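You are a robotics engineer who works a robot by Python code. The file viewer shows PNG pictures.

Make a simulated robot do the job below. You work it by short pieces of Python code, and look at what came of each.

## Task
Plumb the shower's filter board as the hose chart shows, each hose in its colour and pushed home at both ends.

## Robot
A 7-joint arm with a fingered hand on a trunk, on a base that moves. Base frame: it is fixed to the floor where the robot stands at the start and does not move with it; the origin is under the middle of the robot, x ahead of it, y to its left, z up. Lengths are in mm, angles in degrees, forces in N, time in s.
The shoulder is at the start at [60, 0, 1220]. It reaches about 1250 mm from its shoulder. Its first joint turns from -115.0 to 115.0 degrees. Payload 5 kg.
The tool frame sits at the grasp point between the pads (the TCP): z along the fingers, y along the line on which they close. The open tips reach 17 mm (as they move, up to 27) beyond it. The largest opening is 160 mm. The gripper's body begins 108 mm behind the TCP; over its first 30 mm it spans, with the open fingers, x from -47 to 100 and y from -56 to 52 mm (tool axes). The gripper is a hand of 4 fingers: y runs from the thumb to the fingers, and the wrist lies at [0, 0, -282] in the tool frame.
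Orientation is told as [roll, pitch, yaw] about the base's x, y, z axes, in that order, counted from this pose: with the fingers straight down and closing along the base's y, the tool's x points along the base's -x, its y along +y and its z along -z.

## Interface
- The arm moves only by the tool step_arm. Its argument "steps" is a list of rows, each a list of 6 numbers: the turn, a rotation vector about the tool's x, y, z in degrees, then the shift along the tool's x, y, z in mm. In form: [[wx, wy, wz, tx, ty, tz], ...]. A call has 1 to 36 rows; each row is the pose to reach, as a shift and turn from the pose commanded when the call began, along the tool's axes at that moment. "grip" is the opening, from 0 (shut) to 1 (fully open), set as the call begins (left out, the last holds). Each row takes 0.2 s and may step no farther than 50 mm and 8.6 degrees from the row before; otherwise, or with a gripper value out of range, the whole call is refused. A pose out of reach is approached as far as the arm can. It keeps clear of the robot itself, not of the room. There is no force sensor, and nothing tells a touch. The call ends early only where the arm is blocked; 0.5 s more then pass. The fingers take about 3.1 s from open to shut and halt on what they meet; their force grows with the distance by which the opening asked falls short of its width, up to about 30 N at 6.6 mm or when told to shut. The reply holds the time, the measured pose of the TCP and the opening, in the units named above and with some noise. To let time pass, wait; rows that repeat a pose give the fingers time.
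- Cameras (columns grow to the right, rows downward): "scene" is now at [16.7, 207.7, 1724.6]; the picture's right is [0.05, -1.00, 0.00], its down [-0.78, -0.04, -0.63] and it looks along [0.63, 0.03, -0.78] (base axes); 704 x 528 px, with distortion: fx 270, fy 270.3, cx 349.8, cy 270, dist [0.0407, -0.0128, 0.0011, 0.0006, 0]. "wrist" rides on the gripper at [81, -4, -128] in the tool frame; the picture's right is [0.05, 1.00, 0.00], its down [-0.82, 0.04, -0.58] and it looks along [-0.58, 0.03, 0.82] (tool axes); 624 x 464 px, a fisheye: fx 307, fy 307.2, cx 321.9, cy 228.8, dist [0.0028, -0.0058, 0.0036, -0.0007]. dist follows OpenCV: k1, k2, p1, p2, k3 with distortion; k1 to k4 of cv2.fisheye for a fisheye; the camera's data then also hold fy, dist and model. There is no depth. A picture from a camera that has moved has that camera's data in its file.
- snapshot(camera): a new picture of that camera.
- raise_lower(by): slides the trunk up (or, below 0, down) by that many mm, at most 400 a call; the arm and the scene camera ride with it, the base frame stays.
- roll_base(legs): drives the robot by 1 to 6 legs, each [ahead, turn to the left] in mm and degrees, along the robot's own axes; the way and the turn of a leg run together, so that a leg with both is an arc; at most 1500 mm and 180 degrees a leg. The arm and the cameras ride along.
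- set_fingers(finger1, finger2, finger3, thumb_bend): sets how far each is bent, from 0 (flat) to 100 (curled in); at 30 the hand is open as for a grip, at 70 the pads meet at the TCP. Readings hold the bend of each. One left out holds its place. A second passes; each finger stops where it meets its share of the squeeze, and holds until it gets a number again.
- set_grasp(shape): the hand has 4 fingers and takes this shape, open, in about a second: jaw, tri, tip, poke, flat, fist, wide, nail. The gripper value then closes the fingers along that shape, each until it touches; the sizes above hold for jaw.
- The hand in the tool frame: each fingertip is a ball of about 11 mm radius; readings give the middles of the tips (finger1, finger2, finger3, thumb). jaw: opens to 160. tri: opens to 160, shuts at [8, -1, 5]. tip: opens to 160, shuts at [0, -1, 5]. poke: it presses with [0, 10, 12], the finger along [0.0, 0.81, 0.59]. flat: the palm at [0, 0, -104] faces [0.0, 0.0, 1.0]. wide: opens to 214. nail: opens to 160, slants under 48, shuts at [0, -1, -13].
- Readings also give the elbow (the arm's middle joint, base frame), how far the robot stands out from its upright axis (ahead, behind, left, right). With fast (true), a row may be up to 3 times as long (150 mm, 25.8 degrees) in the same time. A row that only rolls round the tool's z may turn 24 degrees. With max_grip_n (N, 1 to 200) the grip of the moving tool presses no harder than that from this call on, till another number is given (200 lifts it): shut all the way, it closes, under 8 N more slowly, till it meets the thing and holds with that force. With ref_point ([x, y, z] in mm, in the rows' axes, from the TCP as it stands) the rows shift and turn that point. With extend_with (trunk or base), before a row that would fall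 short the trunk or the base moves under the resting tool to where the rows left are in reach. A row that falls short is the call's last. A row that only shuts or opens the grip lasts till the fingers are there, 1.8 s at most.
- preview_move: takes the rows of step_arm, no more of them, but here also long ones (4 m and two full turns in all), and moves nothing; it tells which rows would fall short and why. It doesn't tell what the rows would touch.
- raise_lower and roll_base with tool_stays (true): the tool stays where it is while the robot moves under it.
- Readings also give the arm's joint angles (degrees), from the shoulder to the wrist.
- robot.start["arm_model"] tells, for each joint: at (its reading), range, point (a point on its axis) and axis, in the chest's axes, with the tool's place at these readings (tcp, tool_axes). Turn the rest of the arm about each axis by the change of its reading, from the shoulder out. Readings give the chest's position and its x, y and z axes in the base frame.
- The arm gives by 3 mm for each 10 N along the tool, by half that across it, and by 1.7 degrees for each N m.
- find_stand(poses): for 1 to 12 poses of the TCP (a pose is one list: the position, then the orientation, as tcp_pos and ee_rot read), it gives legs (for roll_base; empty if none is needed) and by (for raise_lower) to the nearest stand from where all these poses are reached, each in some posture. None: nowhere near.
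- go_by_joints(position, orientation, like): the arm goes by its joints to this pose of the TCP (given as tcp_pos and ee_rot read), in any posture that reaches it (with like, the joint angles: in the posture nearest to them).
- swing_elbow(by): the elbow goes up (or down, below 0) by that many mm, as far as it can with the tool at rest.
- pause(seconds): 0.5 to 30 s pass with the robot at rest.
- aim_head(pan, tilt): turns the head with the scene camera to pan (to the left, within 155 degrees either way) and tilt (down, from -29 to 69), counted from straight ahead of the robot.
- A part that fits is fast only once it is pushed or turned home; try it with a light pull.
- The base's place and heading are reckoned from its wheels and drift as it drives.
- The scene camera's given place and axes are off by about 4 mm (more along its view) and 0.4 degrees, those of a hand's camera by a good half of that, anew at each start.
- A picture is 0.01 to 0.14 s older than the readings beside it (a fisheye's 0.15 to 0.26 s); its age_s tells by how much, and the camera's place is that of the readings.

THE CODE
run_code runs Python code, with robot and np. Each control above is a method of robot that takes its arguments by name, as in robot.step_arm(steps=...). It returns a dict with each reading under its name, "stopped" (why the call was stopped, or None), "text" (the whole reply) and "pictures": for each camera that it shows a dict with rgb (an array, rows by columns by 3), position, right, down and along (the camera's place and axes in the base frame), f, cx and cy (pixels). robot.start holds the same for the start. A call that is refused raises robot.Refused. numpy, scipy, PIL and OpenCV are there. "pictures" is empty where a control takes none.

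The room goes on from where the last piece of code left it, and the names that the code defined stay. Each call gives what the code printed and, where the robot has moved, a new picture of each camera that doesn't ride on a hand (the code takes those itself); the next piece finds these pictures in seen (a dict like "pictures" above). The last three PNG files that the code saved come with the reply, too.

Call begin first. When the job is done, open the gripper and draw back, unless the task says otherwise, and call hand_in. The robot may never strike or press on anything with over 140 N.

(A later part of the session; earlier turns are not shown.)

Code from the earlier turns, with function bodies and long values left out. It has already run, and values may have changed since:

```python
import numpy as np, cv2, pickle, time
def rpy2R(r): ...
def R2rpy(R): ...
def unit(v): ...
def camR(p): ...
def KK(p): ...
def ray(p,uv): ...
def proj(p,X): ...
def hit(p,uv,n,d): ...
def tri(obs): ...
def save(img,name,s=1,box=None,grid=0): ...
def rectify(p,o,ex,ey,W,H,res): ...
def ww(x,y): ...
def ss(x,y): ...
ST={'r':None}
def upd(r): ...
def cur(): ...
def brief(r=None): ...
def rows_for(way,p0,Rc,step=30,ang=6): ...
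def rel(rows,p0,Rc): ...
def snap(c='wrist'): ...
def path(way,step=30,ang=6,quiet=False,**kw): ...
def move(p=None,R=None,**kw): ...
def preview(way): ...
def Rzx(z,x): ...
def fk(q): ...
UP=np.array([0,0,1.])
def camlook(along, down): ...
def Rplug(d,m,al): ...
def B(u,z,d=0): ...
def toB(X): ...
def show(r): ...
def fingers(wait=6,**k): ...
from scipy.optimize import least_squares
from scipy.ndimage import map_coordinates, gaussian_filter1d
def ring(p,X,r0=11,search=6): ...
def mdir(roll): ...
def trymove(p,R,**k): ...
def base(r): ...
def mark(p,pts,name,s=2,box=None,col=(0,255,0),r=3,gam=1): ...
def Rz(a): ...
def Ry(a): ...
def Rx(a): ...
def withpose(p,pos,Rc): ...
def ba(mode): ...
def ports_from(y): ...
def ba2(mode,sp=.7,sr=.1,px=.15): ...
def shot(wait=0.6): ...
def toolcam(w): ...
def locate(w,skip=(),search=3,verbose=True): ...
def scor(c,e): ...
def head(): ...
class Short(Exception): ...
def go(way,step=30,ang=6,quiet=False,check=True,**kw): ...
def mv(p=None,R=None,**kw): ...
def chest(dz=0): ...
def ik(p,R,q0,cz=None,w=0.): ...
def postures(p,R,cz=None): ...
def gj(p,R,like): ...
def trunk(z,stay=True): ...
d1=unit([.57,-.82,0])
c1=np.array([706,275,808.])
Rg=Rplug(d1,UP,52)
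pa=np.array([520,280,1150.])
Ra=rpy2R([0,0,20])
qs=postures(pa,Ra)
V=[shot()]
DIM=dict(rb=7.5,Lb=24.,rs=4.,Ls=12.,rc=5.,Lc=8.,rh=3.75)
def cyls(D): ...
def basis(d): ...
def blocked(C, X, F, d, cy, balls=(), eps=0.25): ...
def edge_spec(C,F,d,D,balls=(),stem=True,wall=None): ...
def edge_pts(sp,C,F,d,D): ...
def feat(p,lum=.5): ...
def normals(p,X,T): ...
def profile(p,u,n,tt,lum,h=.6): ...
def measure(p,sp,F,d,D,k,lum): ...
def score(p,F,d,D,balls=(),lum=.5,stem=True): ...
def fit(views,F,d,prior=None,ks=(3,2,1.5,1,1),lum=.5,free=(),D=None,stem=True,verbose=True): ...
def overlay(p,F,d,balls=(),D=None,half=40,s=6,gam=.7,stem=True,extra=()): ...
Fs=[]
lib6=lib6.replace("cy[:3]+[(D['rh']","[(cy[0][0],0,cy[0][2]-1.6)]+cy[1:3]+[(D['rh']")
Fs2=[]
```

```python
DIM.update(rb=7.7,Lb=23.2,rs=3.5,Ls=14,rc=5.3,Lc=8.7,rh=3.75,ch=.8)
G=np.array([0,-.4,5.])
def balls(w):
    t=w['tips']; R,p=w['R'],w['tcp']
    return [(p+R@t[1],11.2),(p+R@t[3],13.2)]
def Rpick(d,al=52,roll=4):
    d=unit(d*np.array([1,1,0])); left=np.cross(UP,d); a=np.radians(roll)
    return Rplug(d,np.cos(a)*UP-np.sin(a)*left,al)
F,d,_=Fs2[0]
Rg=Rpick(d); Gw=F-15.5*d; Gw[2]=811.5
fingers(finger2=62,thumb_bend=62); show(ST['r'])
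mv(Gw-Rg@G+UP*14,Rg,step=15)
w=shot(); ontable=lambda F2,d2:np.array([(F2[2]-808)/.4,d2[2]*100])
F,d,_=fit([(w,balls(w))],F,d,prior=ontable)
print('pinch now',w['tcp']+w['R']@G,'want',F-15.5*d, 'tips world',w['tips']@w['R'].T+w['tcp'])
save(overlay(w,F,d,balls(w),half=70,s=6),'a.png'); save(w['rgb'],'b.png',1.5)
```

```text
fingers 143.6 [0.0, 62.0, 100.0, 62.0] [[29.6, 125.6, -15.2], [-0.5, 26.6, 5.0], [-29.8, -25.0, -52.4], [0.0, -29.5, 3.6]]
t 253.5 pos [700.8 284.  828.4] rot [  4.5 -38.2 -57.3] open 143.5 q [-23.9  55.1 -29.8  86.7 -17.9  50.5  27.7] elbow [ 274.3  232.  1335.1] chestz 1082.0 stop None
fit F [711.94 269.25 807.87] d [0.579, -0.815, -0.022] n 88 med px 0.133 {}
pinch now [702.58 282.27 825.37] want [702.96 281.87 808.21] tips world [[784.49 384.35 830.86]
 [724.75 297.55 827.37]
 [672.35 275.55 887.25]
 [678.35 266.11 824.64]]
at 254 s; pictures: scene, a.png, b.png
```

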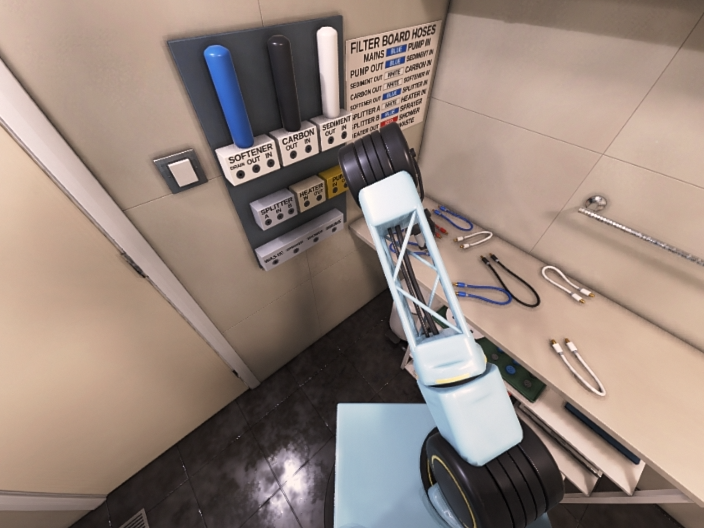

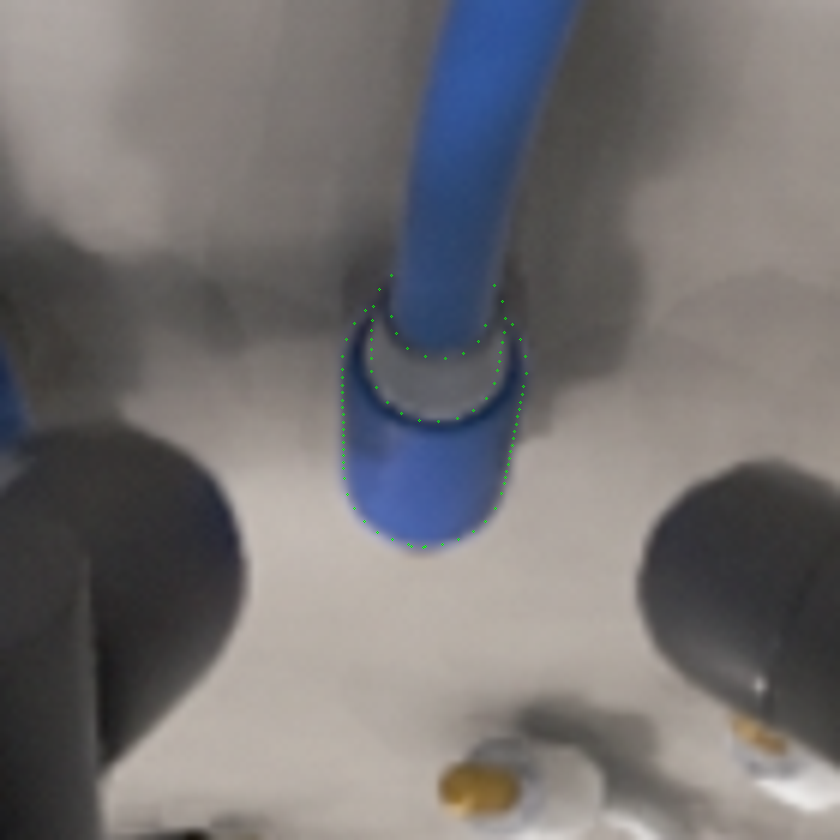

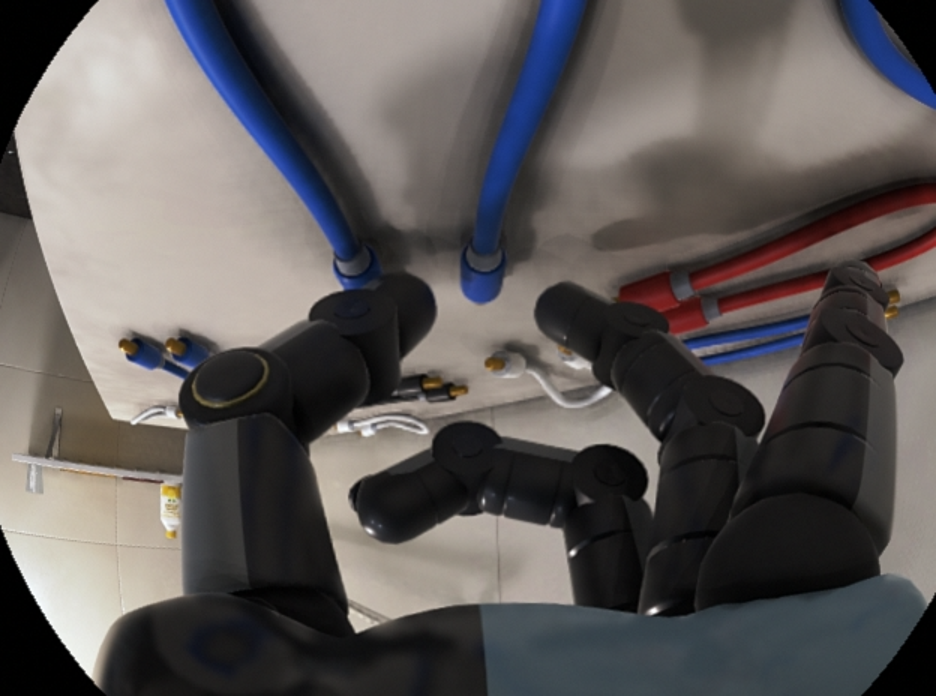

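```python
def nudge(dp,dR=None,n=None,about=None,**kw):
    """relative move in base axes, from the commanded pose"""
    p0,Rc=cur(); dp=np.array(dp,float); Rn=Rc if dR is None else dR@Rc
    if about is not None: dp=dp+Rc@about-Rn@about
    rows=rows_for([(p0+dp,Rn)],p0,Rc,np.linalg.norm(dp)/n+1e-6 if n else 15,4)
    r=upd(robot.step_arm(steps=rel(rows,p0,Rc),**kw))
    if r['stopped']: print('STOPPED',r['stopped'])
    return r
fingers(finger2=65,thumb_bend=65); show(ST['r'])
nudge([.4,-.4,-10]); 
for i in range(6):
    w=shot(); tw=w['tips']@w['R'].T+w['tcp']
    print(i,'pinch',w['tcp']+w['R']@G,'f2',tw[1],'th',tw[3],'f1',tw[0][2],ST['r']['bend'])
    if i<5: nudge([0,0,-1])
save(overlay(w,F,d,balls(w),half=70,s=6),'a.png')
```

```text
fingers 137.9 [0.0, 65.0, 100.0, 65.0] [[29.6, 125.6, -15.2], [0.0, 20.7, 5.9], [-29.8, -25.0, -52.4], [0.0, -23.3, 3.1]]
0 pinch [703.88 281.7  816.82] f2 [721.39 293.49 817.4 ] th [684.51 269.34 816.92] f1 821.9281980251383 [0.0, 65.0, 100.0, 65.0]
1 pinch [704.25 281.6  816.42] f2 [721.76 293.4  817.  ] th [685.13 269.04 816.78] f1 821.5326629037544 [0.0, 65.0, 100.0, 64.0]
2 pinch [703.74 281.37 815.74] f2 [721.25 293.15 816.33] th [682.91 270.17 817.71] f1 820.8651589730258 [0.0, 65.0, 100.0, 62.0]
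3 pinch [704.92 282.53 813.87] f2 [722.44 294.31 814.54] th [681.65 270.42 815.81] f1 819.6447021014283 [0.0, 65.0, 100.0, 60.0]
4 pinch [700.79 283.72 818.01] f2 [718.34 295.46 818.48] th [681.34 269.93 816.32] f1 822.5347616756009 [0.0, 65.0, 100.0, 65.0]
5 pinch [701.05 283.52 817.98] f2 [718.61 295.24 818.42] th [681.59 269.74 816.32] f1 822.3557794014891 [0.0, 65.0, 100.0, 65.0]
at 263 s; pictures: scene, a.png
```

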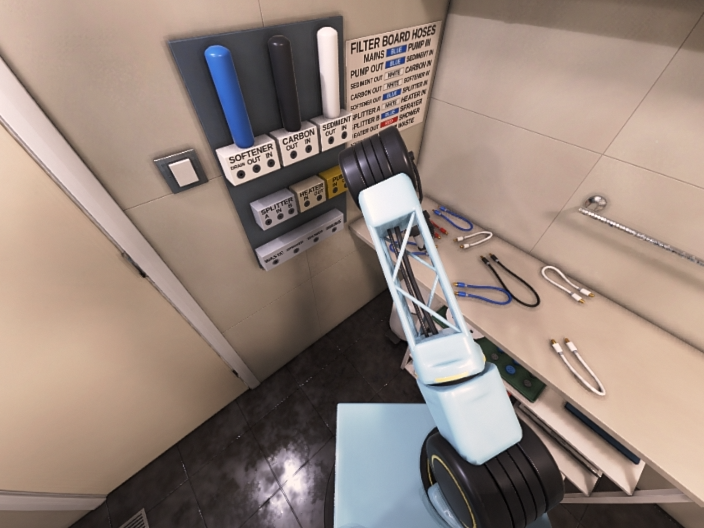

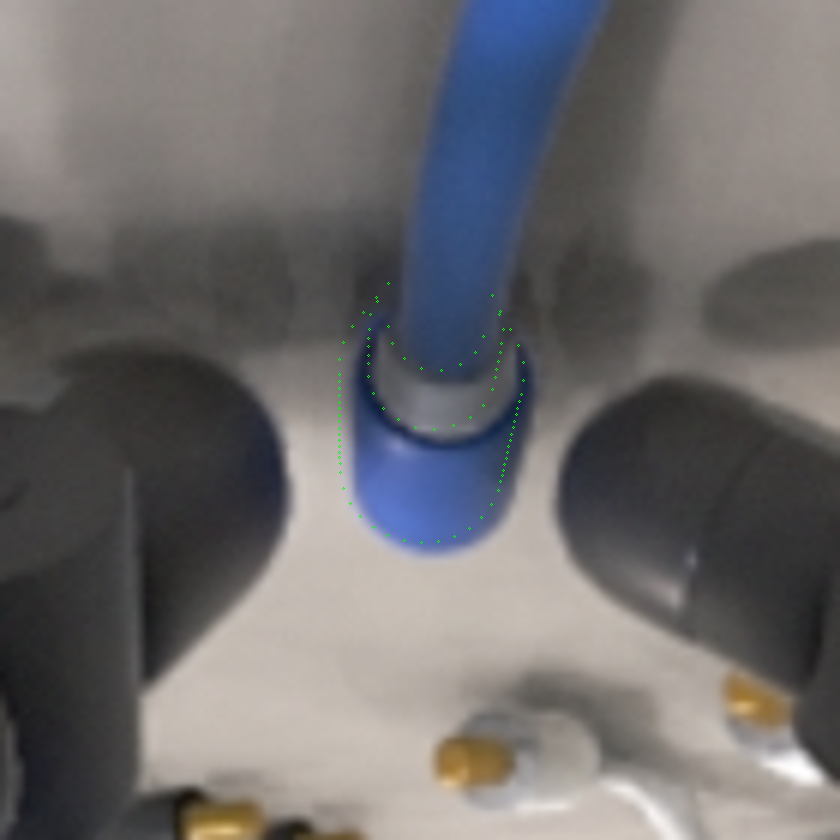

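```python
print(ST['r']['text']); save((255*(w['rgb']/255.)**.6).astype(np.uint8),'a.png',4,(130,90,430,290))
```

```text
clock: 263.1
tcp_pos: [698.2, 285.5, 821.8]
ee_rot: [4.0, -38.2, -57.3]
opening: 139.1
shape: fingers
bend: [0.0, 65.0, 100.0, 65.0]
fingertips: [[29.6, 125.6, -15.2], [0.0, 20.7, 5.9], [-29.8, -25.0, -52.4], [0.2, -24.3, 5.3]]
joint angles: [-23.6, 56.1, -29.4, 85.9, -17.5, 50.9, 27.7]
elbow: [278.6, 237.1, 1330.9]
trunk travel left (down, up): [-436.0, 554.0]
robot x, y, heading: [59.1, -203.4, 45.3]
stands out: [945.0, 310.0, 350.0, 350.0]
chest position: [55.7, -203.1, 1081.7]
chest axes: [[0.7048, 0.7094, 0.0008], [-0.7094, 0.7048, -0.0005], [-0.0009, -0.0002, 1.0]]
head pan, tilt: [-0.1, 50.0]
at 263 s; pictures: a.png
```

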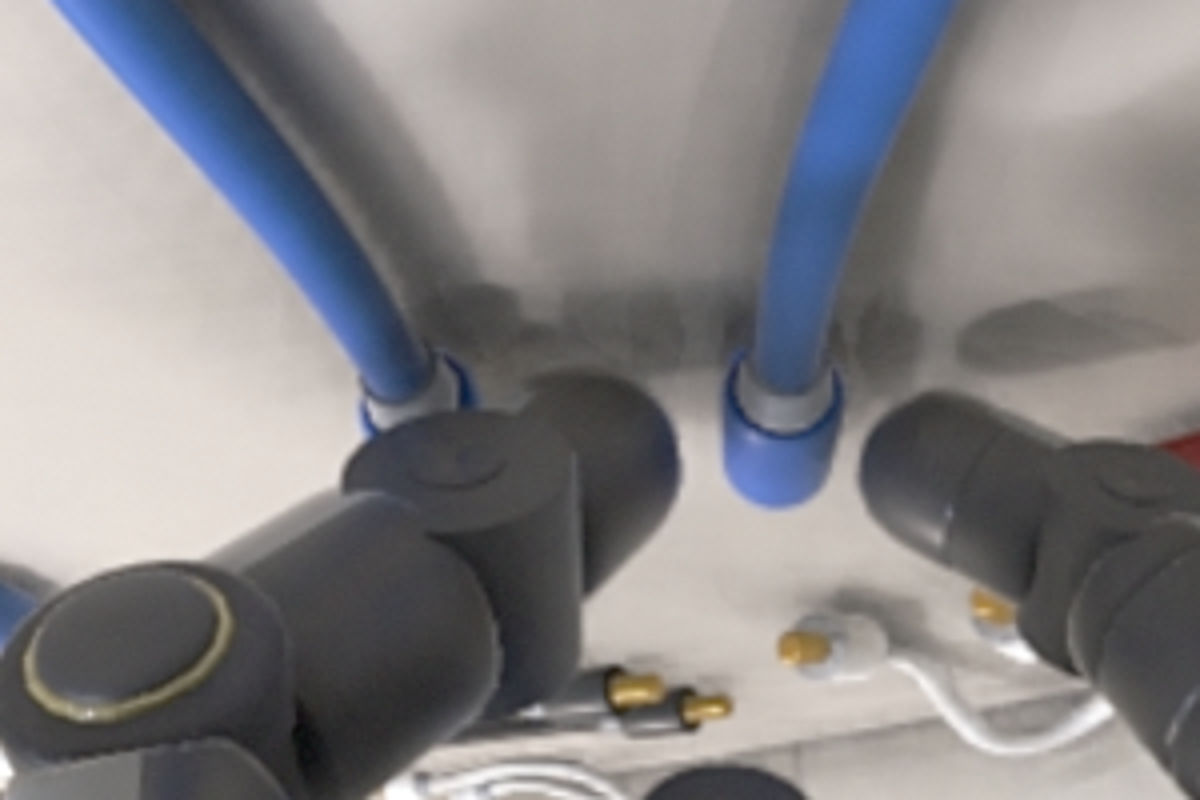

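```python
def rep(tag=''):
    w=shot(); tw=w['tips']@w['R'].T+w['tcp']
    print(tag,'pinch',w['tcp']+w['R']@G,'f2',tw[1],'th',tw[3],'f1',round(tw[0][2],1),ST['r']['bend']); return w
nudge([0,0,3]); w=rep()
fingers(thumb_bend=52); w=rep()
save((255*(w['rgb']/255.)**.6).astype(np.uint8),'a.png',3,(50,60,450,320))
```

```text
pinch [703.13 283.52 817.43] f2 [720.69 295.23 817.98] th [683.67 269.75 815.65] f1 822.4 [0.0, 65.0, 100.0, 65.0]
 pinch [703.71 282.47 816.47] f2 [721.26 294.22 816.75] th [649.88 245.64 815.4 ] f1 819.9 [0.0, 65.0, 100.0, 46.0]
at 267 s; pictures: scene, a.png
```

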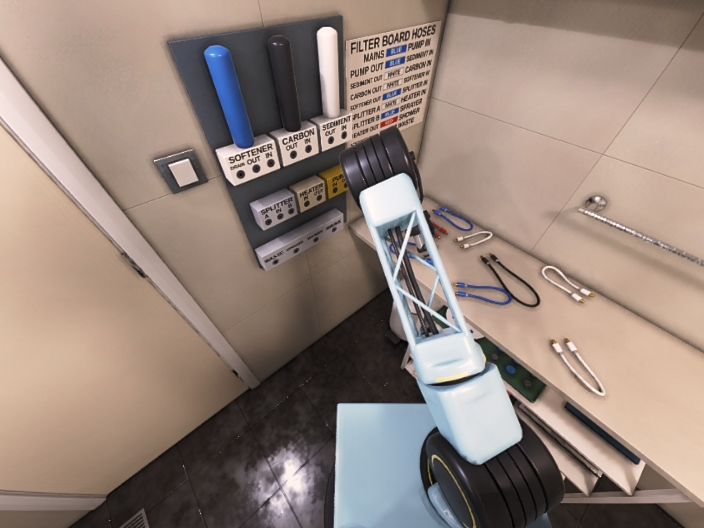

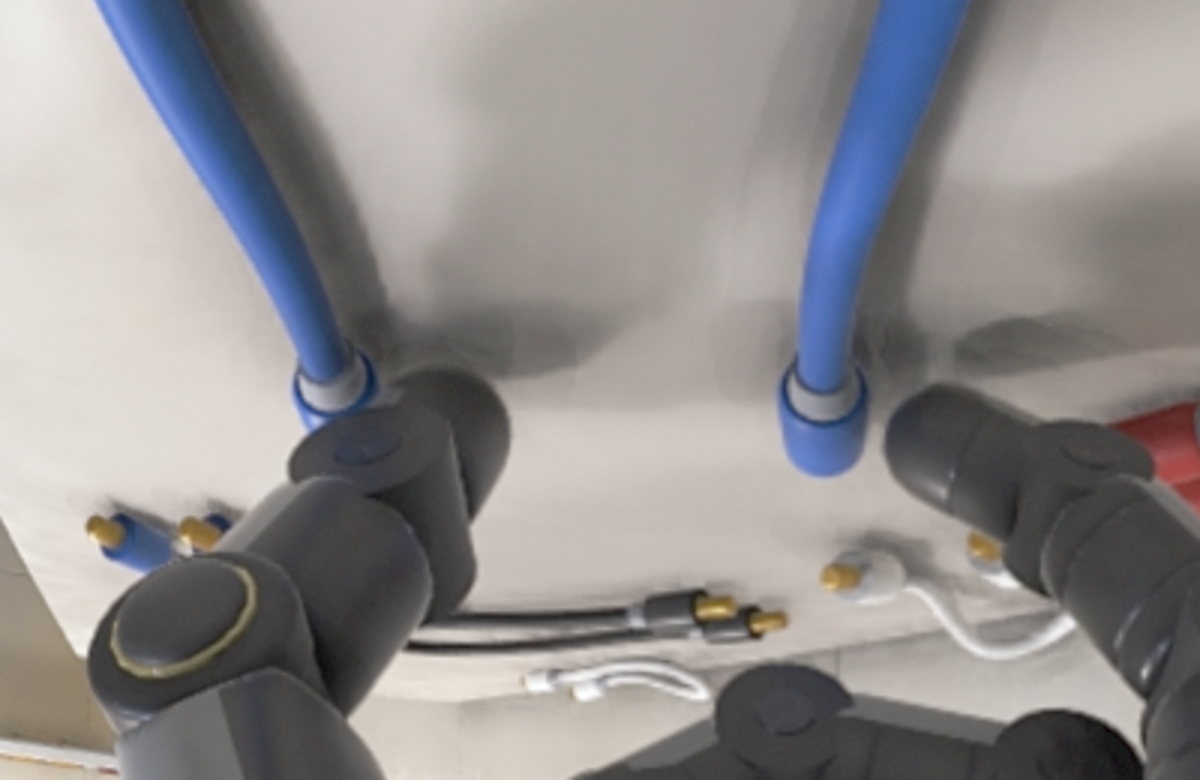

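```python
nudge([0,0,8]); w=rep()
fingers(thumb_bend=62,finger2=63); w=rep()
F,d,_=fit([(w,balls(w))],F,d,prior=ontable)
print('want',F-15.5*d)
for i in range(6):
    nudge([0,0,-2]); w=rep(i)
save((255*(w['rgb']/255.)**.6).astype(np.uint8),'a.png',3,(50,60,450,320))
```

```text
pinch [703.86 281.15 822.06] f2 [721.38 292.93 822.8 ] th [650.89 244.01 818.32] f1 828.2 [0.0, 65.0, 100.0, 46.0]
 pinch [703.85 281.15 821.96] f2 [724.5  295.22 823.04] th [680.64 265.33 820.74] f1 828.1 [0.0, 63.0, 100.0, 62.0]
fit F [716.45 265.99 807.88] d [0.619, -0.785, -0.018] n 90 med px 0.111 {}
want [706.86 278.17 808.17]
0 pinch [703.01 283.87 819.92] f2 [723.66 297.94 821.  ] th [679.8  268.05 818.7 ] f1 826.1 [0.0, 63.0, 100.0, 62.0]
1 pinch [703.72 282.43 817.5 ] f2 [724.36 296.51 818.59] th [680.51 266.62 816.27] f1 823.7 [0.0, 63.0, 100.0, 62.0]
2 pinch [704.   282.71 818.  ] f2 [724.63 296.81 819.01] th [680.93 266.71 816.63] f1 823.7 [0.0, 63.0, 100.0, 62.0]
3 pinch [704.21 282.6  818.25] f2 [724.85 296.7  819.21] th [681.25 266.65 816.72] f1 823.7 [0.0, 63.0, 100.0, 63.0]
4 pinch [701.46 282.65 818.12] f2 [722.13 296.71 818.93] th [681.13 267.2  815.9 ] f1 822.9 [0.0, 63.0, 100.0, 65.0]
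5 pinch [702.17 283.51 816.83] f2 [722.82 297.6  817.6 ] th [677.63 267.08 816.41] f1 821.3 [0.0, 63.0, 100.0, 61.0]
at 277 s; pictures: scene, a.png
```

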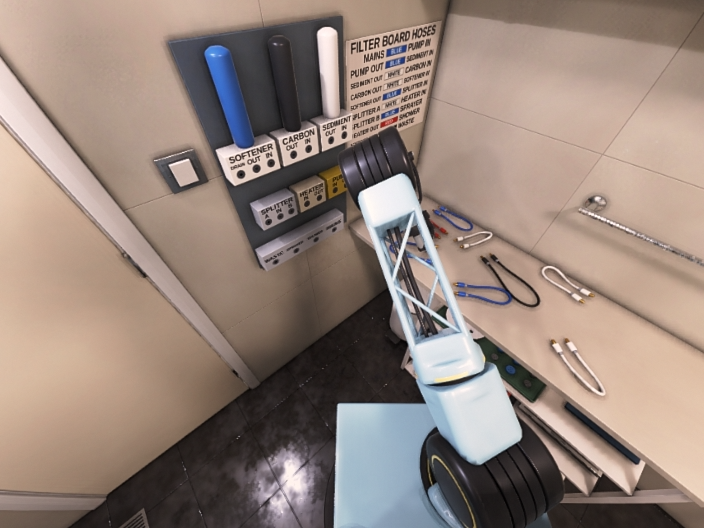

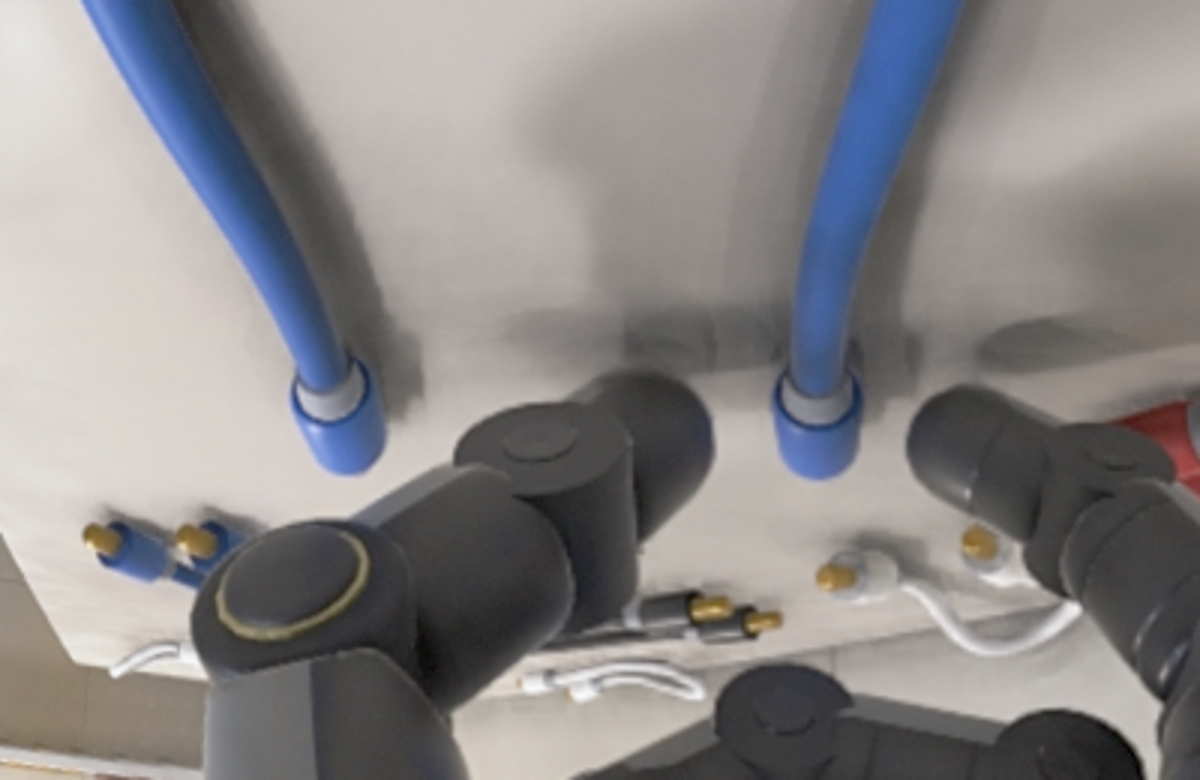

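```python
nudge([0,0,30],n=3)
Rg=Rpick(d,90,0); Gw=F-12*d; Gw[2]=830
mv(Gw-Rg@G,Rg,step=15)
w=shot(); F,d,_=fit([(w,balls(w))],F,d,prior=ontable)
Gw=F-12*d; Gw[2]=817
nudge(Gw-(w['tcp']+w['R']@G),n=3); w=rep()
for i in range(3):
    nudge([0,0,-2]); w=rep(i)
save(overlay(w,F,d,balls(w),half=70,s=6),'a.png')
```

```text
t 280.3 pos [710.  276.6 834.5] rot [ -0.1   0.2 -51.6] open 146.2 q [ 7.  45.5 -4.  87.9  4.  46.9 -5.7] elbow [ 405.7   75.9 1401.2] chestz 1081.1 stop None
fit F [716.17 267.37 808.38] d [0.626, -0.78, 0.007] n 104 med px 0.157 {}
 pinch [708.26 277.09 816.92] f2 [727.84 292.62 816.06] th [684.2  256.73 817.1 ] f1 836.9 [0.0, 63.0, 100.0, 62.0]
0 pinch [707.74 276.72 815.67] f2 [727.32 292.26 814.79] th [683.68 256.36 815.88] f1 835.5 [0.0, 63.0, 100.0, 62.0]
1 pinch [707.67 276.91 814.69] f2 [727.25 292.44 813.75] th [682.88 258.27 814.17] f1 834.2 [0.0, 63.0, 100.0, 62.0]
2 pinch [708.95 276.81 814.67] f2 [728.53 292.33 813.59] th [684.93 257.53 815.23] f1 833.5 [0.0, 63.0, 100.0, 61.0]
at 286 s; pictures: scene, a.png
```

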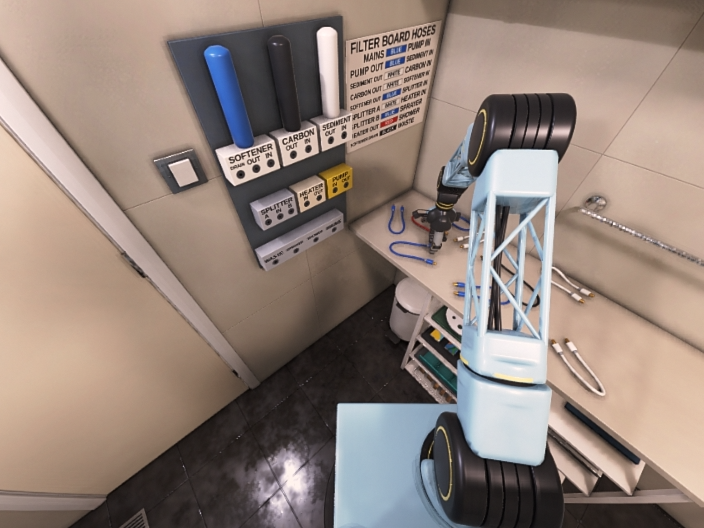

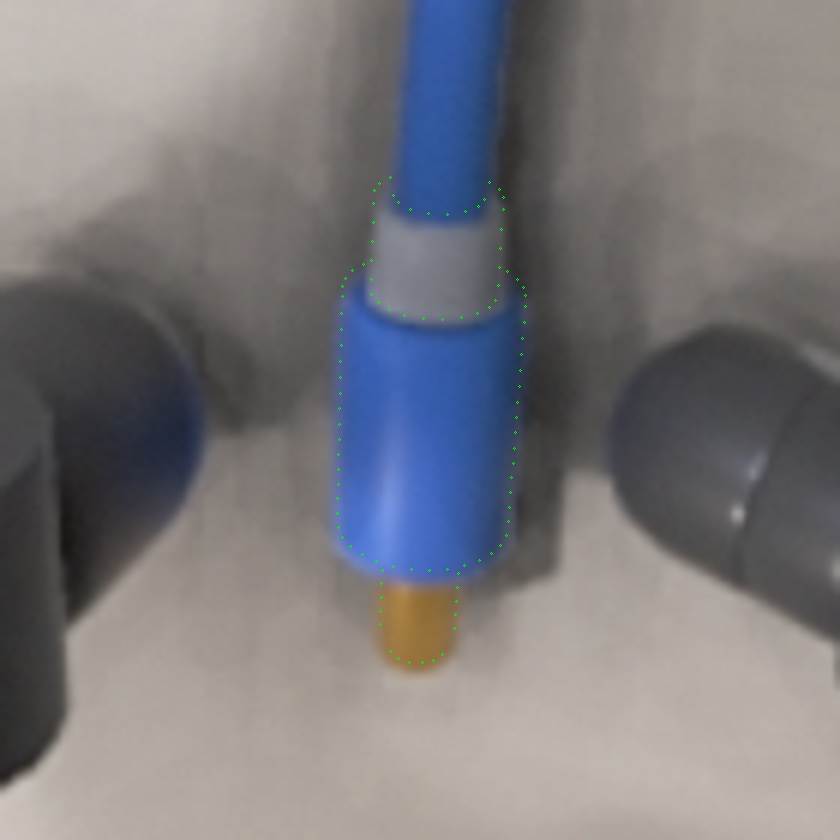

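```python
nudge([0,0,3]); w=rep()
r=fingers(finger2=74,thumb_bend=74); show(r); w=rep()
a1=overlay(w,F,d,balls(w),half=60,s=5)
nudge([0,0,16],n=3); w=rep(); show(ST['r'])
a2=overlay(w,F+UP*16,d,balls(w),half=60,s=5)
save(np.hstack([a1,a2]),'a.png'); print(ST['r']['text'])
```

```text
pinch [709.48 277.03 816.26] f2 [729.08 292.53 815.3 ] th [685.41 258.12 814.66] f1 835.7 [0.0, 63.0, 100.0, 64.0]
fingers 130.2 [0.0, 68.0, 100.0, 68.0] [[29.6, 125.6, -15.2], [0.3, 15.0, 4.9], [-29.8, -25.0, -52.4], [0.2, -14.5, 4.1]]
 pinch [708.83 277.12 814.41] f2 [720.72 286.92 814.5 ] th [697.66 268.52 815.32] f1 834.6 [0.0, 68.0, 100.0, 68.0]
 pinch [709.59 277.28 828.91] f2 [721.47 287.08 829.  ] th [698.42 268.68 829.82] f1 849.0 [0.0, 68.0, 100.0, 68.0]
fingers 130.1 [0.0, 68.0, 100.0, 68.0] [[29.6, 125.6, -15.2], [0.3, 15.0, 4.9], [-29.8, -25.0, -52.4], [0.2, -14.5, 4.1]]
clock: 290.6
tcp_pos: [708.6, 278.2, 834.2]
ee_rot: [0.0, 0.1, -51.6]
opening: 130.1
shape: fingers
bend: [0.0, 68.0, 100.0, 68.0]
fingertips: [[29.6, 125.6, -15.2], [0.3, 15.0, 4.9], [-29.8, -25.0, -52.4], [0.2, -14.5, 4.1]]
joint angles: [6.8, 45.5, -3.9, 88.0, 4.0, 46.8, -5.5]
elbow: [403.3, 75.7, 1404.1]
trunk travel left (down, up): [-436.0, 554.0]
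robot x, y, heading: [59.1, -203.4, 45.3]
stands out: [944.0, 310.0, 350.0, 350.0]
chest position: [58.3, -203.9, 1081.1]
chest axes: [[0.7048, 0.7094, -0.0001], [-0.7094, 0.7048, 0.0], [0.0001, 0.0001, 1.0]]
head pan, tilt: [-0.1, 50.0]
at 291 s; pictures: scene, a.png
```

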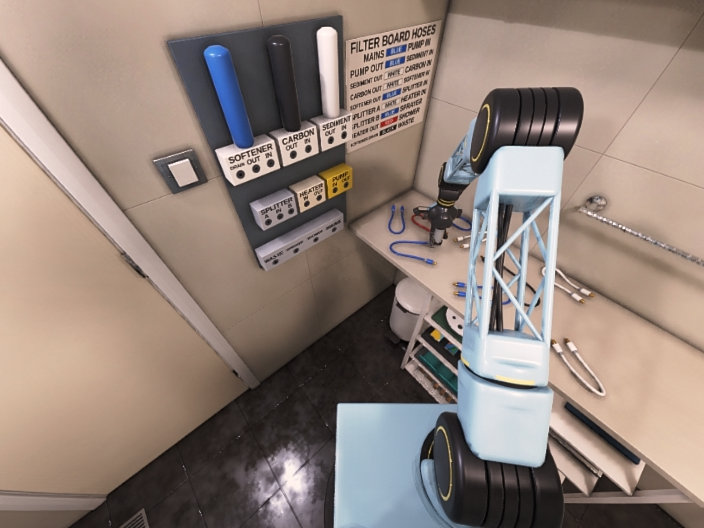

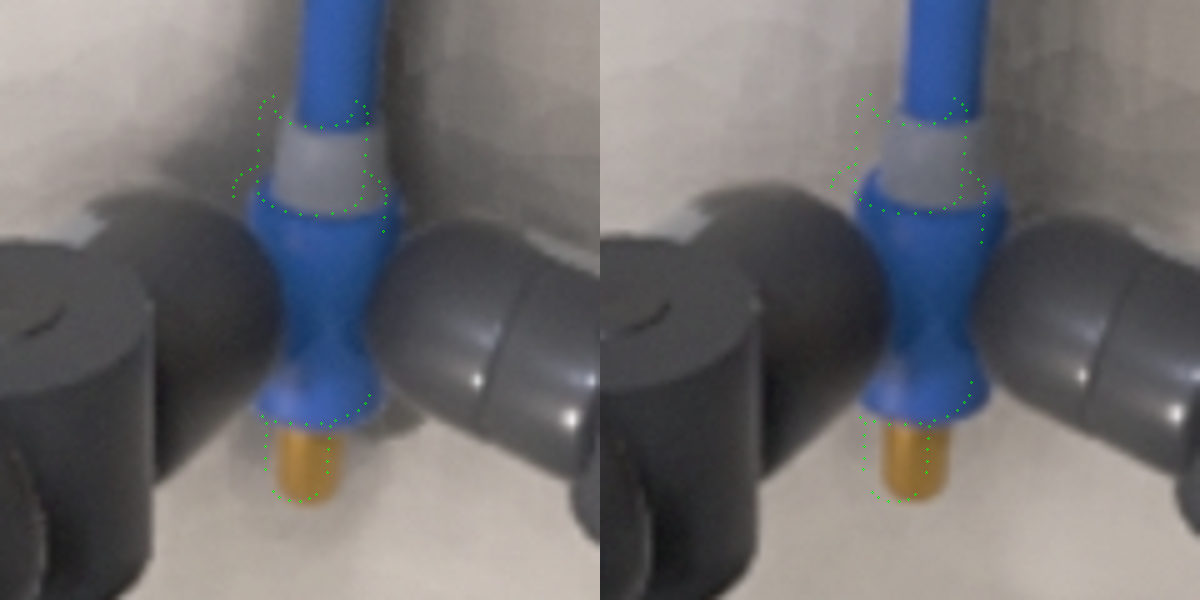

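```python
def tballs(w): t=w['tips']; return [(t[1],11.6),(t[3],13.6)]
def inhand(w,Ft,dt,lum=.5,ks=(4,3,2,1.5,1,1),prior=None):
    tc=toolcam(w); return fit([(tc,tballs(w))],Ft,dt,ks=ks,lum=lum,prior=prior)[:2]
Ft=w['R'].T@(F+UP*14.5-w['tcp']); dt=w['R'].T@d; Ft[1]=1.5
Ft,dt=inhand(w,Ft,dt)
ims=[];ims2=[]
upd(robot.aim_head(pan=-15,tilt=35))
for tgt in ([690,280,930],[640,280,1030],[600,260,1120]):
    mv(tgt,step=20); w=shot(1.5); show(ST['r']); Ft,dt=inhand(w,Ft,dt)
    ims.append(overlay(toolcam(w),Ft,dt,tballs(w),half=50,s=4))
    h=head(); c=proj(h,[650,280,950]).astype(int); ims2.append(mark(h,[],None,2.5,(c[0]-80,c[1]-110,c[0]+80,c[1]+90)))
save(np.vstack([np.hstack(ims),np.hstack(ims2)]),'a.png'); save(w['rgb'],'b.png',1.5)
```

```text
fit F [-13.4    0.98  11.95] d [-0.999, -0.009, -0.05] n 71 med px 0.174 {}
t 293.2 pos [688.7 278.8 929.8] rot [  0.    0.1 -51.6] open 126.7 q [ 5.6 37.6 -4.3 88.9  3.4 53.6 -4.3] elbow [ 363.8   51.9 1452. ] chestz 1081.1 stop None
fingers 126.7 [0.0, 72.0, 100.0, 37.0] [[29.6, 125.6, -15.2], [-0.5, 6.8, 1.3], [-29.8, -25.0, -52.4], [-0.4, -11.9, 3.0]]
fit F [ -6.37  -0.64 -12.53] d [-0.907, -0.041, -0.42] n 94 med px 0.063 {}
t 296.3 pos [ 640.8  279.1 1031.3] rot [  0.    0.1 -51.5] open 126.7 q [ 2.9 28.3 -4.4 91.1  2.5 60.7 -1.2] elbow [ 306.    21.6 1504.1] chestz 1081.1 stop None
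fingers 126.7 [0.0, 72.0, 100.0, 37.0] [[29.6, 125.6, -15.2], [-0.5, 6.8, 1.3], [-29.8, -25.0, -52.4], [-0.4, -11.9, 3.0]]
fit F [ -5.41  -1.68 -13.02] d [-0.963, -0.015, -0.271] n 102 med px 0.039 {}
t 299.2 pos [ 600.7  260.9 1120. ] rot [  0.    0.1 -51.5] open 126.7 q [ 1.7 20.1 -4.4 92.2  1.8 67.8  0.3] elbow [ 256.2  -17.1 1533.1] chestz 1081.1 stop None
fingers 126.7 [0.0, 72.0, 100.0, 37.0] [[29.6, 125.6, -15.2], [-0.5, 6.8, 1.3], [-29.8, -25.0, -52.4], [-0.4, -11.9, 3.0]]
fit F [ -0.46  -2.47 -19.22] d [-0.984, -0.057, -0.17] n 104 med px 0.051 {}
at 301 s; pictures: scene, a.png, b.png
```

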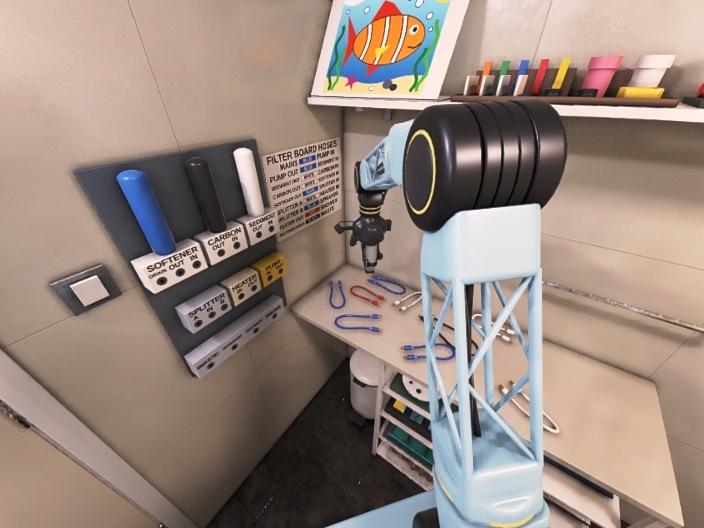

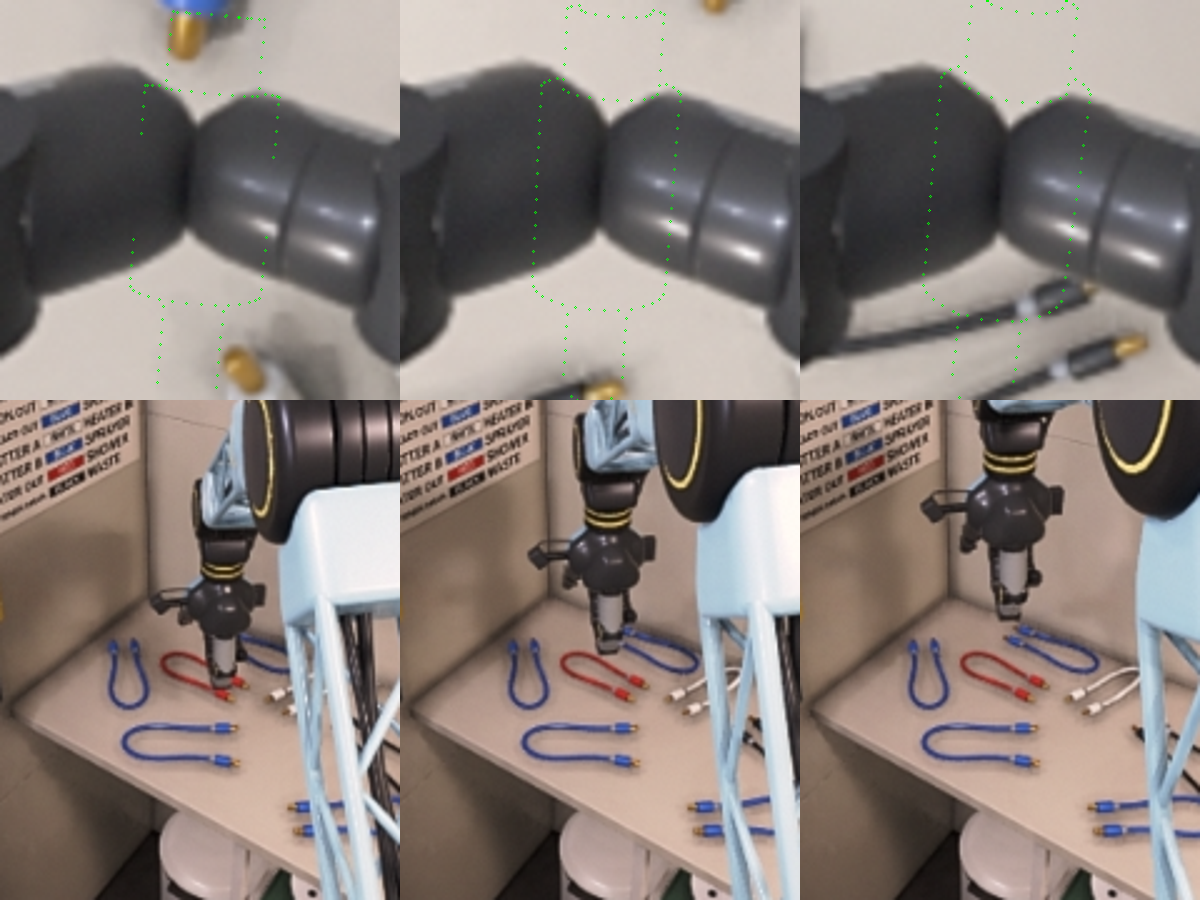

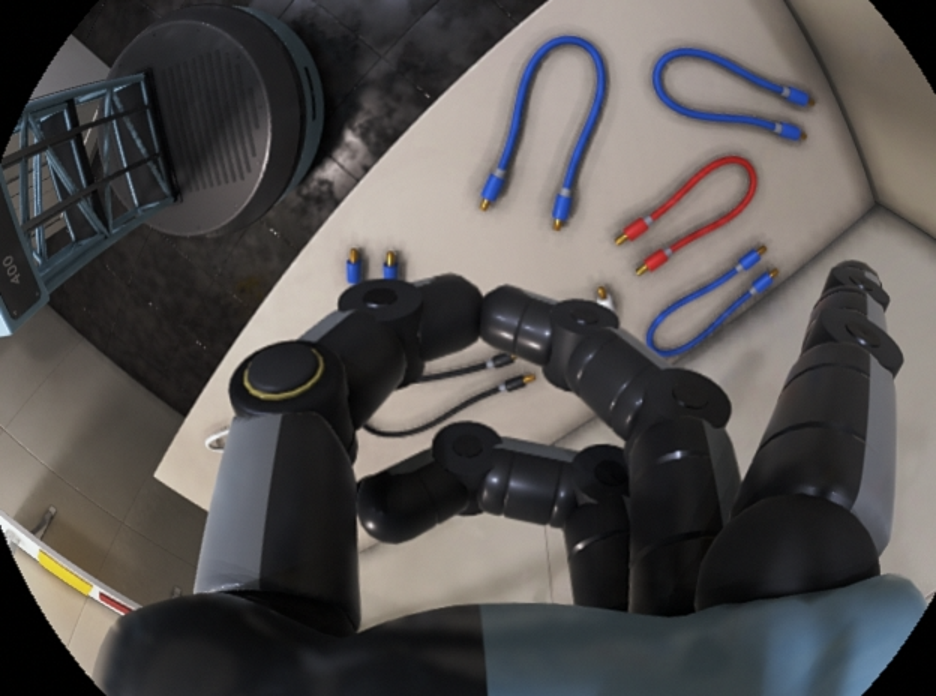

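```python
w_hi=w
F0=hit(w,(559/1.5,219/1.5),UP,808); print(F0)
r=upd(robot.set_grasp(shape='nail')); show(r)
r=upd(robot.step_arm(steps=[[0]*6]*3,grip=28/160)); show(r)
r=upd(robot.pause(seconds=1)); show(r)
Rg=Rpick(d,90,0); mv(F0-12*d+UP*70,Rg)
w=shot(); 
F,d,_=fit([(w,())],F0,d,prior=ontable,ks=(6,4,3,2,1,1))
save(overlay(w,F,d,half=50,s=6),'a.png'); save((255*(w['rgb']/255.)**.6).astype(np.uint8),'b.png',2)
```

```text
[709.59 254.65 808.  ]
nail 160.0 [3.0, 30.0, 12.0, 31.0] [[29.9, 122.4, -12.6], [0.2, 89.1, 7.5], [-29.5, 112.8, -5.8], [-0.7, -87.9, 5.3]]
nail 29.5 [1.0, 68.0, 2.0, 54.0] [[29.8, 125.3, -14.5], [0.5, 25.8, -10.9], [-29.6, 124.5, -15.0], [-0.2, -27.0, -13.6]]
nail 29.5 [1.0, 68.0, 2.0, 54.0] [[29.8, 125.3, -14.5], [0.5, 25.8, -10.9], [-29.6, 124.5, -15.0], [-0.2, -27.0, -13.6]]
t 308.0 pos [703.1 264.1 877.7] rot [ -0.4   0.2 -51.6] open 29.5 q [ 7.3 41.4 -4.  89.5  3.7 49.6 -5.9] elbow [ 388.    57.8 1426.9] chestz 1081.2 stop None
fit F [707.34 255.61 807.93] d [0.539, -0.842, 0.002] n 104 med px 0.164 {}
at 309 s; pictures: scene, a.png, b.png
```

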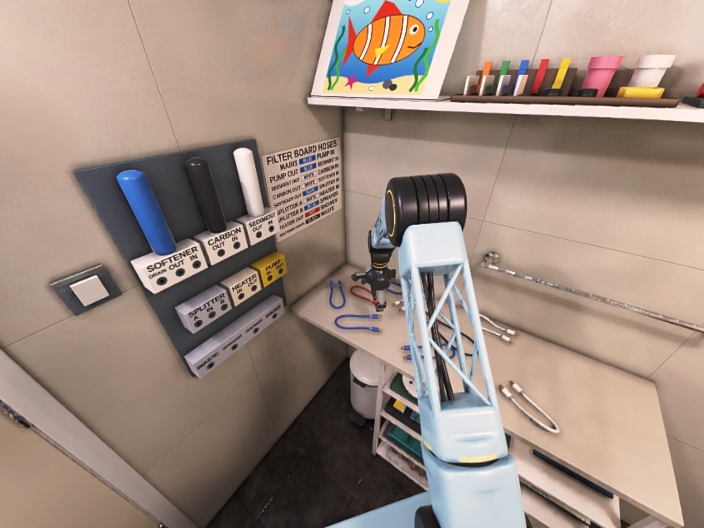

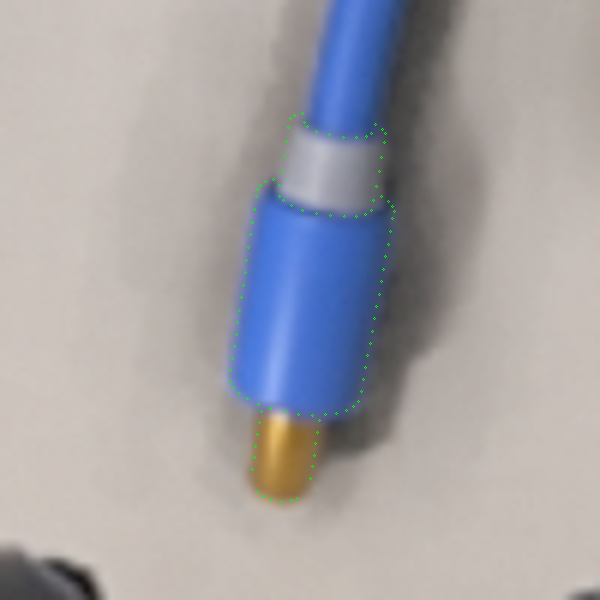

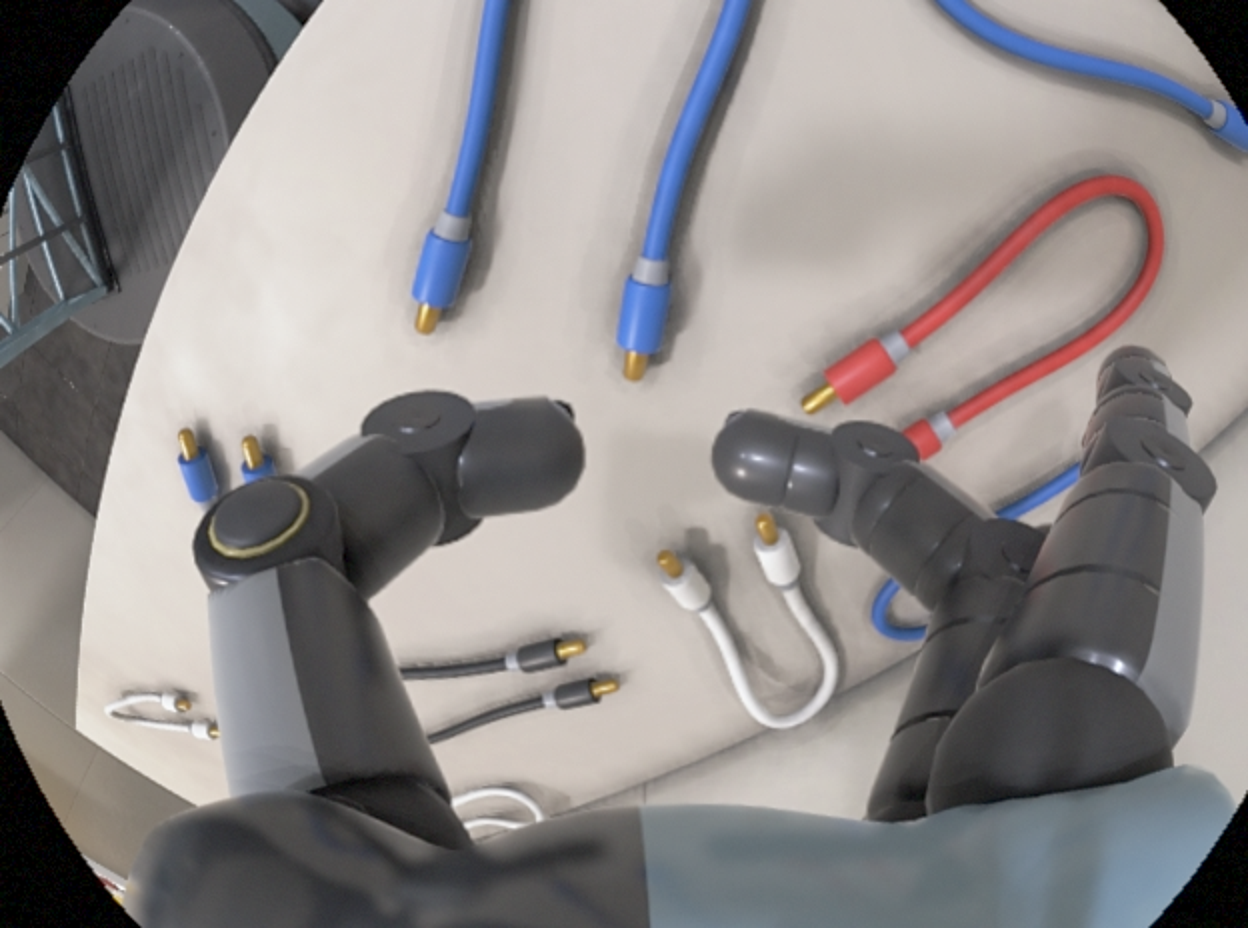

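```python
F0=hit(w,(431/2,303/2),UP,808)
F,d,_=fit([(w,())],F0,d,prior=ontable,ks=(6,4,3,2,1,1))
GN=np.array([0,-.6,0.])
Rg=Rpick(d,90,0); c=F-12*d; c[2]=825
mv(c-Rg@GN,Rg,step=20)
w=shot(); F,d,_=fit([(w,balls(w))],F,d,prior=ontable)
c=F-12*d; c[2]=805
nudge(c-(w['tcp']+w['R']@GN),n=3); w=rep()
for i in range(3):
    nudge([0,0,-2]); w=rep(i); print(w['tcp'])
save(overlay(w,F,d,balls(w),half=70,s=6),'a.png')
```

```text
fit F [640.29 223.19 808.2 ] d [0.316, -0.949, 0.001] n 104 med px 0.185 {}
t 310.0 pos [636.2 234.  823.2] rot [  0.6   0.2 -71.6] open 29.8 q [  2.5  39.2  -8.4 103.3   8.7  37.6  10.9] elbow [ 357.7   72.1 1442.5] chestz 1081.1 stop None
fit F [639.16 223.77 808.43] d [0.312, -0.95, 0.004] n 102 med px 0.181 {}
 pinch [637.07 234.61 799.3 ] f2 [661.62 243.33 815.45] th [611.77 225.86 817.64] f1 820.1 [1.0, 68.0, 2.0, 54.0]
0 pinch [636.13 234.38 797.5 ] f2 [660.69 243.08 813.65] th [610.83 225.63 815.84] f1 818.3 [1.0, 68.0, 2.0, 54.0]
[636.47 234.48 802.5 ]
1 pinch [636.54 234.8  796.09] f2 [661.09 243.52 812.24] th [611.23 226.04 814.43] f1 816.9 [1.0, 68.0, 2.0, 54.0]
[636.88 234.9  801.09]
2 pinch [635.66 234.6  793.76] f2 [659.1  242.16 811.7 ] th [610.34 225.88 812.1 ] f1 814.6 [1.0, 68.0, 2.0, 54.0]
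[636.   234.7  798.76]
at 315 s; pictures: scene, a.png
```

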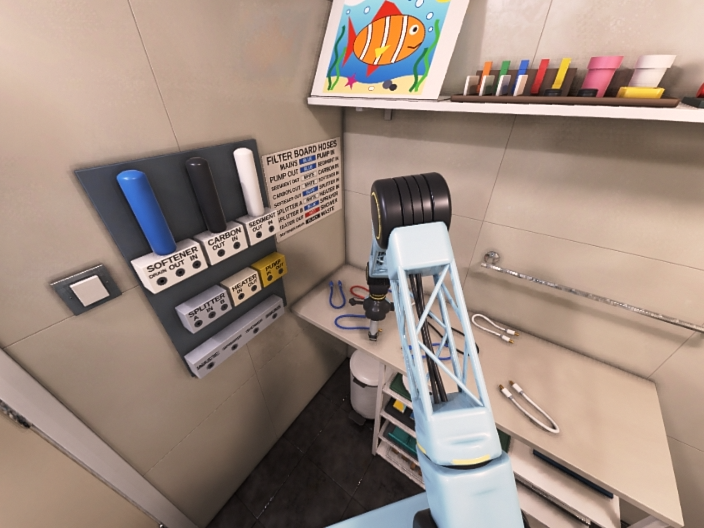

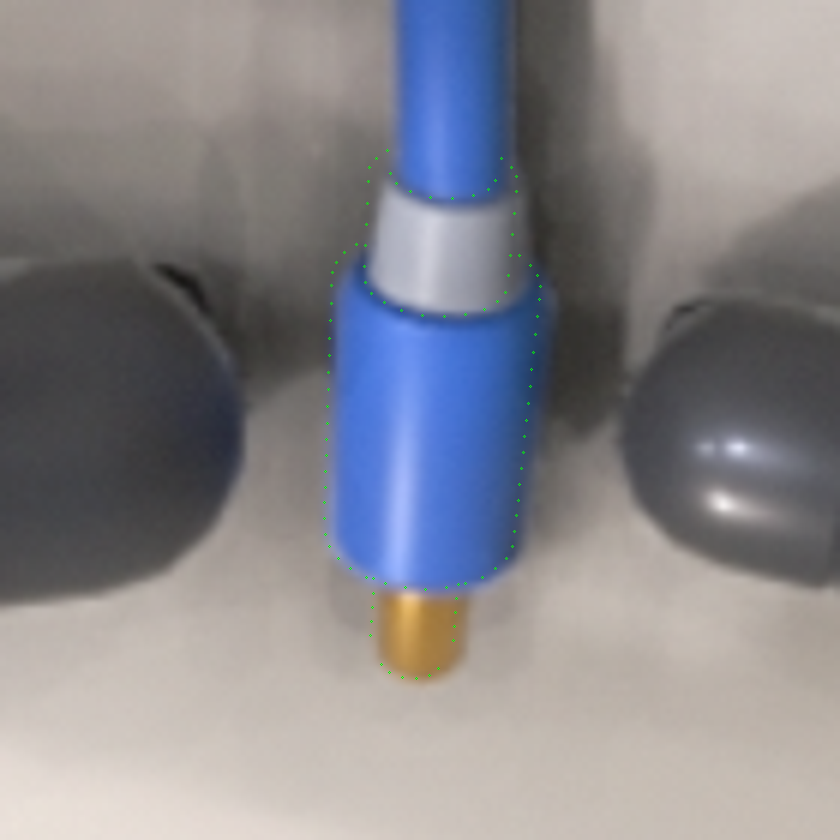

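```python
nudge([0,0,-.7])
r=upd(robot.step_arm(steps=[[0]*6],grip=0,max_grip_n=5)); show(r)
w=rep(); show(ST['r'])
a1=overlay(w,F,d,balls(w),half=60,s=5)
nudge([0,0,16],n=2); w=rep(); show(ST['r'])
Ft=w['R'].T@(F+UP*16-w['tcp']); dt=w['R'].T@d
Ft,dt=inhand(w,Ft,dt)
a2=overlay(toolcam(w),Ft,dt,tballs(w),half=60,s=5)
for i in range(2):
    w=shot(2); Ft,dt=inhand(w,Ft,dt); show(ST['r'])
save(np.hstack([a1,a2]),'a.png')
```

```text
nail 17.5 [1.0, 72.0, 2.0, 56.0] [[29.8, 125.3, -14.5], [-0.2, 17.5, -11.8], [-29.6, 124.5, -15.0], [0.1, -21.6, -14.4]]
 pinch [635.88 234.71 793.32] f2 [649.71 239.81 810.17] th [616.28 228.75 811.51] f1 809.4 [6.0, 73.0, 6.0, 56.0]
nail 11.9 [6.0, 73.0, 6.0, 56.0] [[30.1, 118.6, -9.8], [0.5, 14.5, -11.7], [-29.7, 118.7, -10.6], [0.6, -20.7, -13.4]]
 pinch [635.18 234.94 809.39] f2 [649.02 240.05 826.23] th [615.59 228.96 827.6 ] f1 814.5 [22.0, 73.0, 22.0, 57.0]
nail 10.5 [22.0, 73.0, 22.0, 57.0] [[29.5, 100.8, 0.9], [0.5, 14.5, -11.7], [-29.6, 100.9, 1.3], [0.6, -20.7, -13.4]]
fit F [-11.93  -2.45 -10.09] d [-0.999, 0.003, -0.051] n 79 med px 0.166 {}
fit F [-11.92  -2.43 -10.11] d [-0.999, 0.003, -0.051] n 79 med px 0.173 {}
nail 10.5 [22.0, 73.0, 22.0, 57.0] [[29.5, 100.8, 0.9], [0.5, 14.5, -11.7], [-29.6, 100.9, 1.3], [0.6, -20.7, -13.4]]
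fit F [-11.85  -2.44 -10.18] d [-0.999, 0.004, -0.05] n 79 med px 0.171 {}
nail 10.5 [22.0, 73.0, 22.0, 57.0] [[29.5, 100.8, 0.9], [0.5, 14.5, -11.7], [-29.6, 100.9, 1.3], [0.6, -20.7, -13.4]]
at 323 s; pictures: scene, a.png
```

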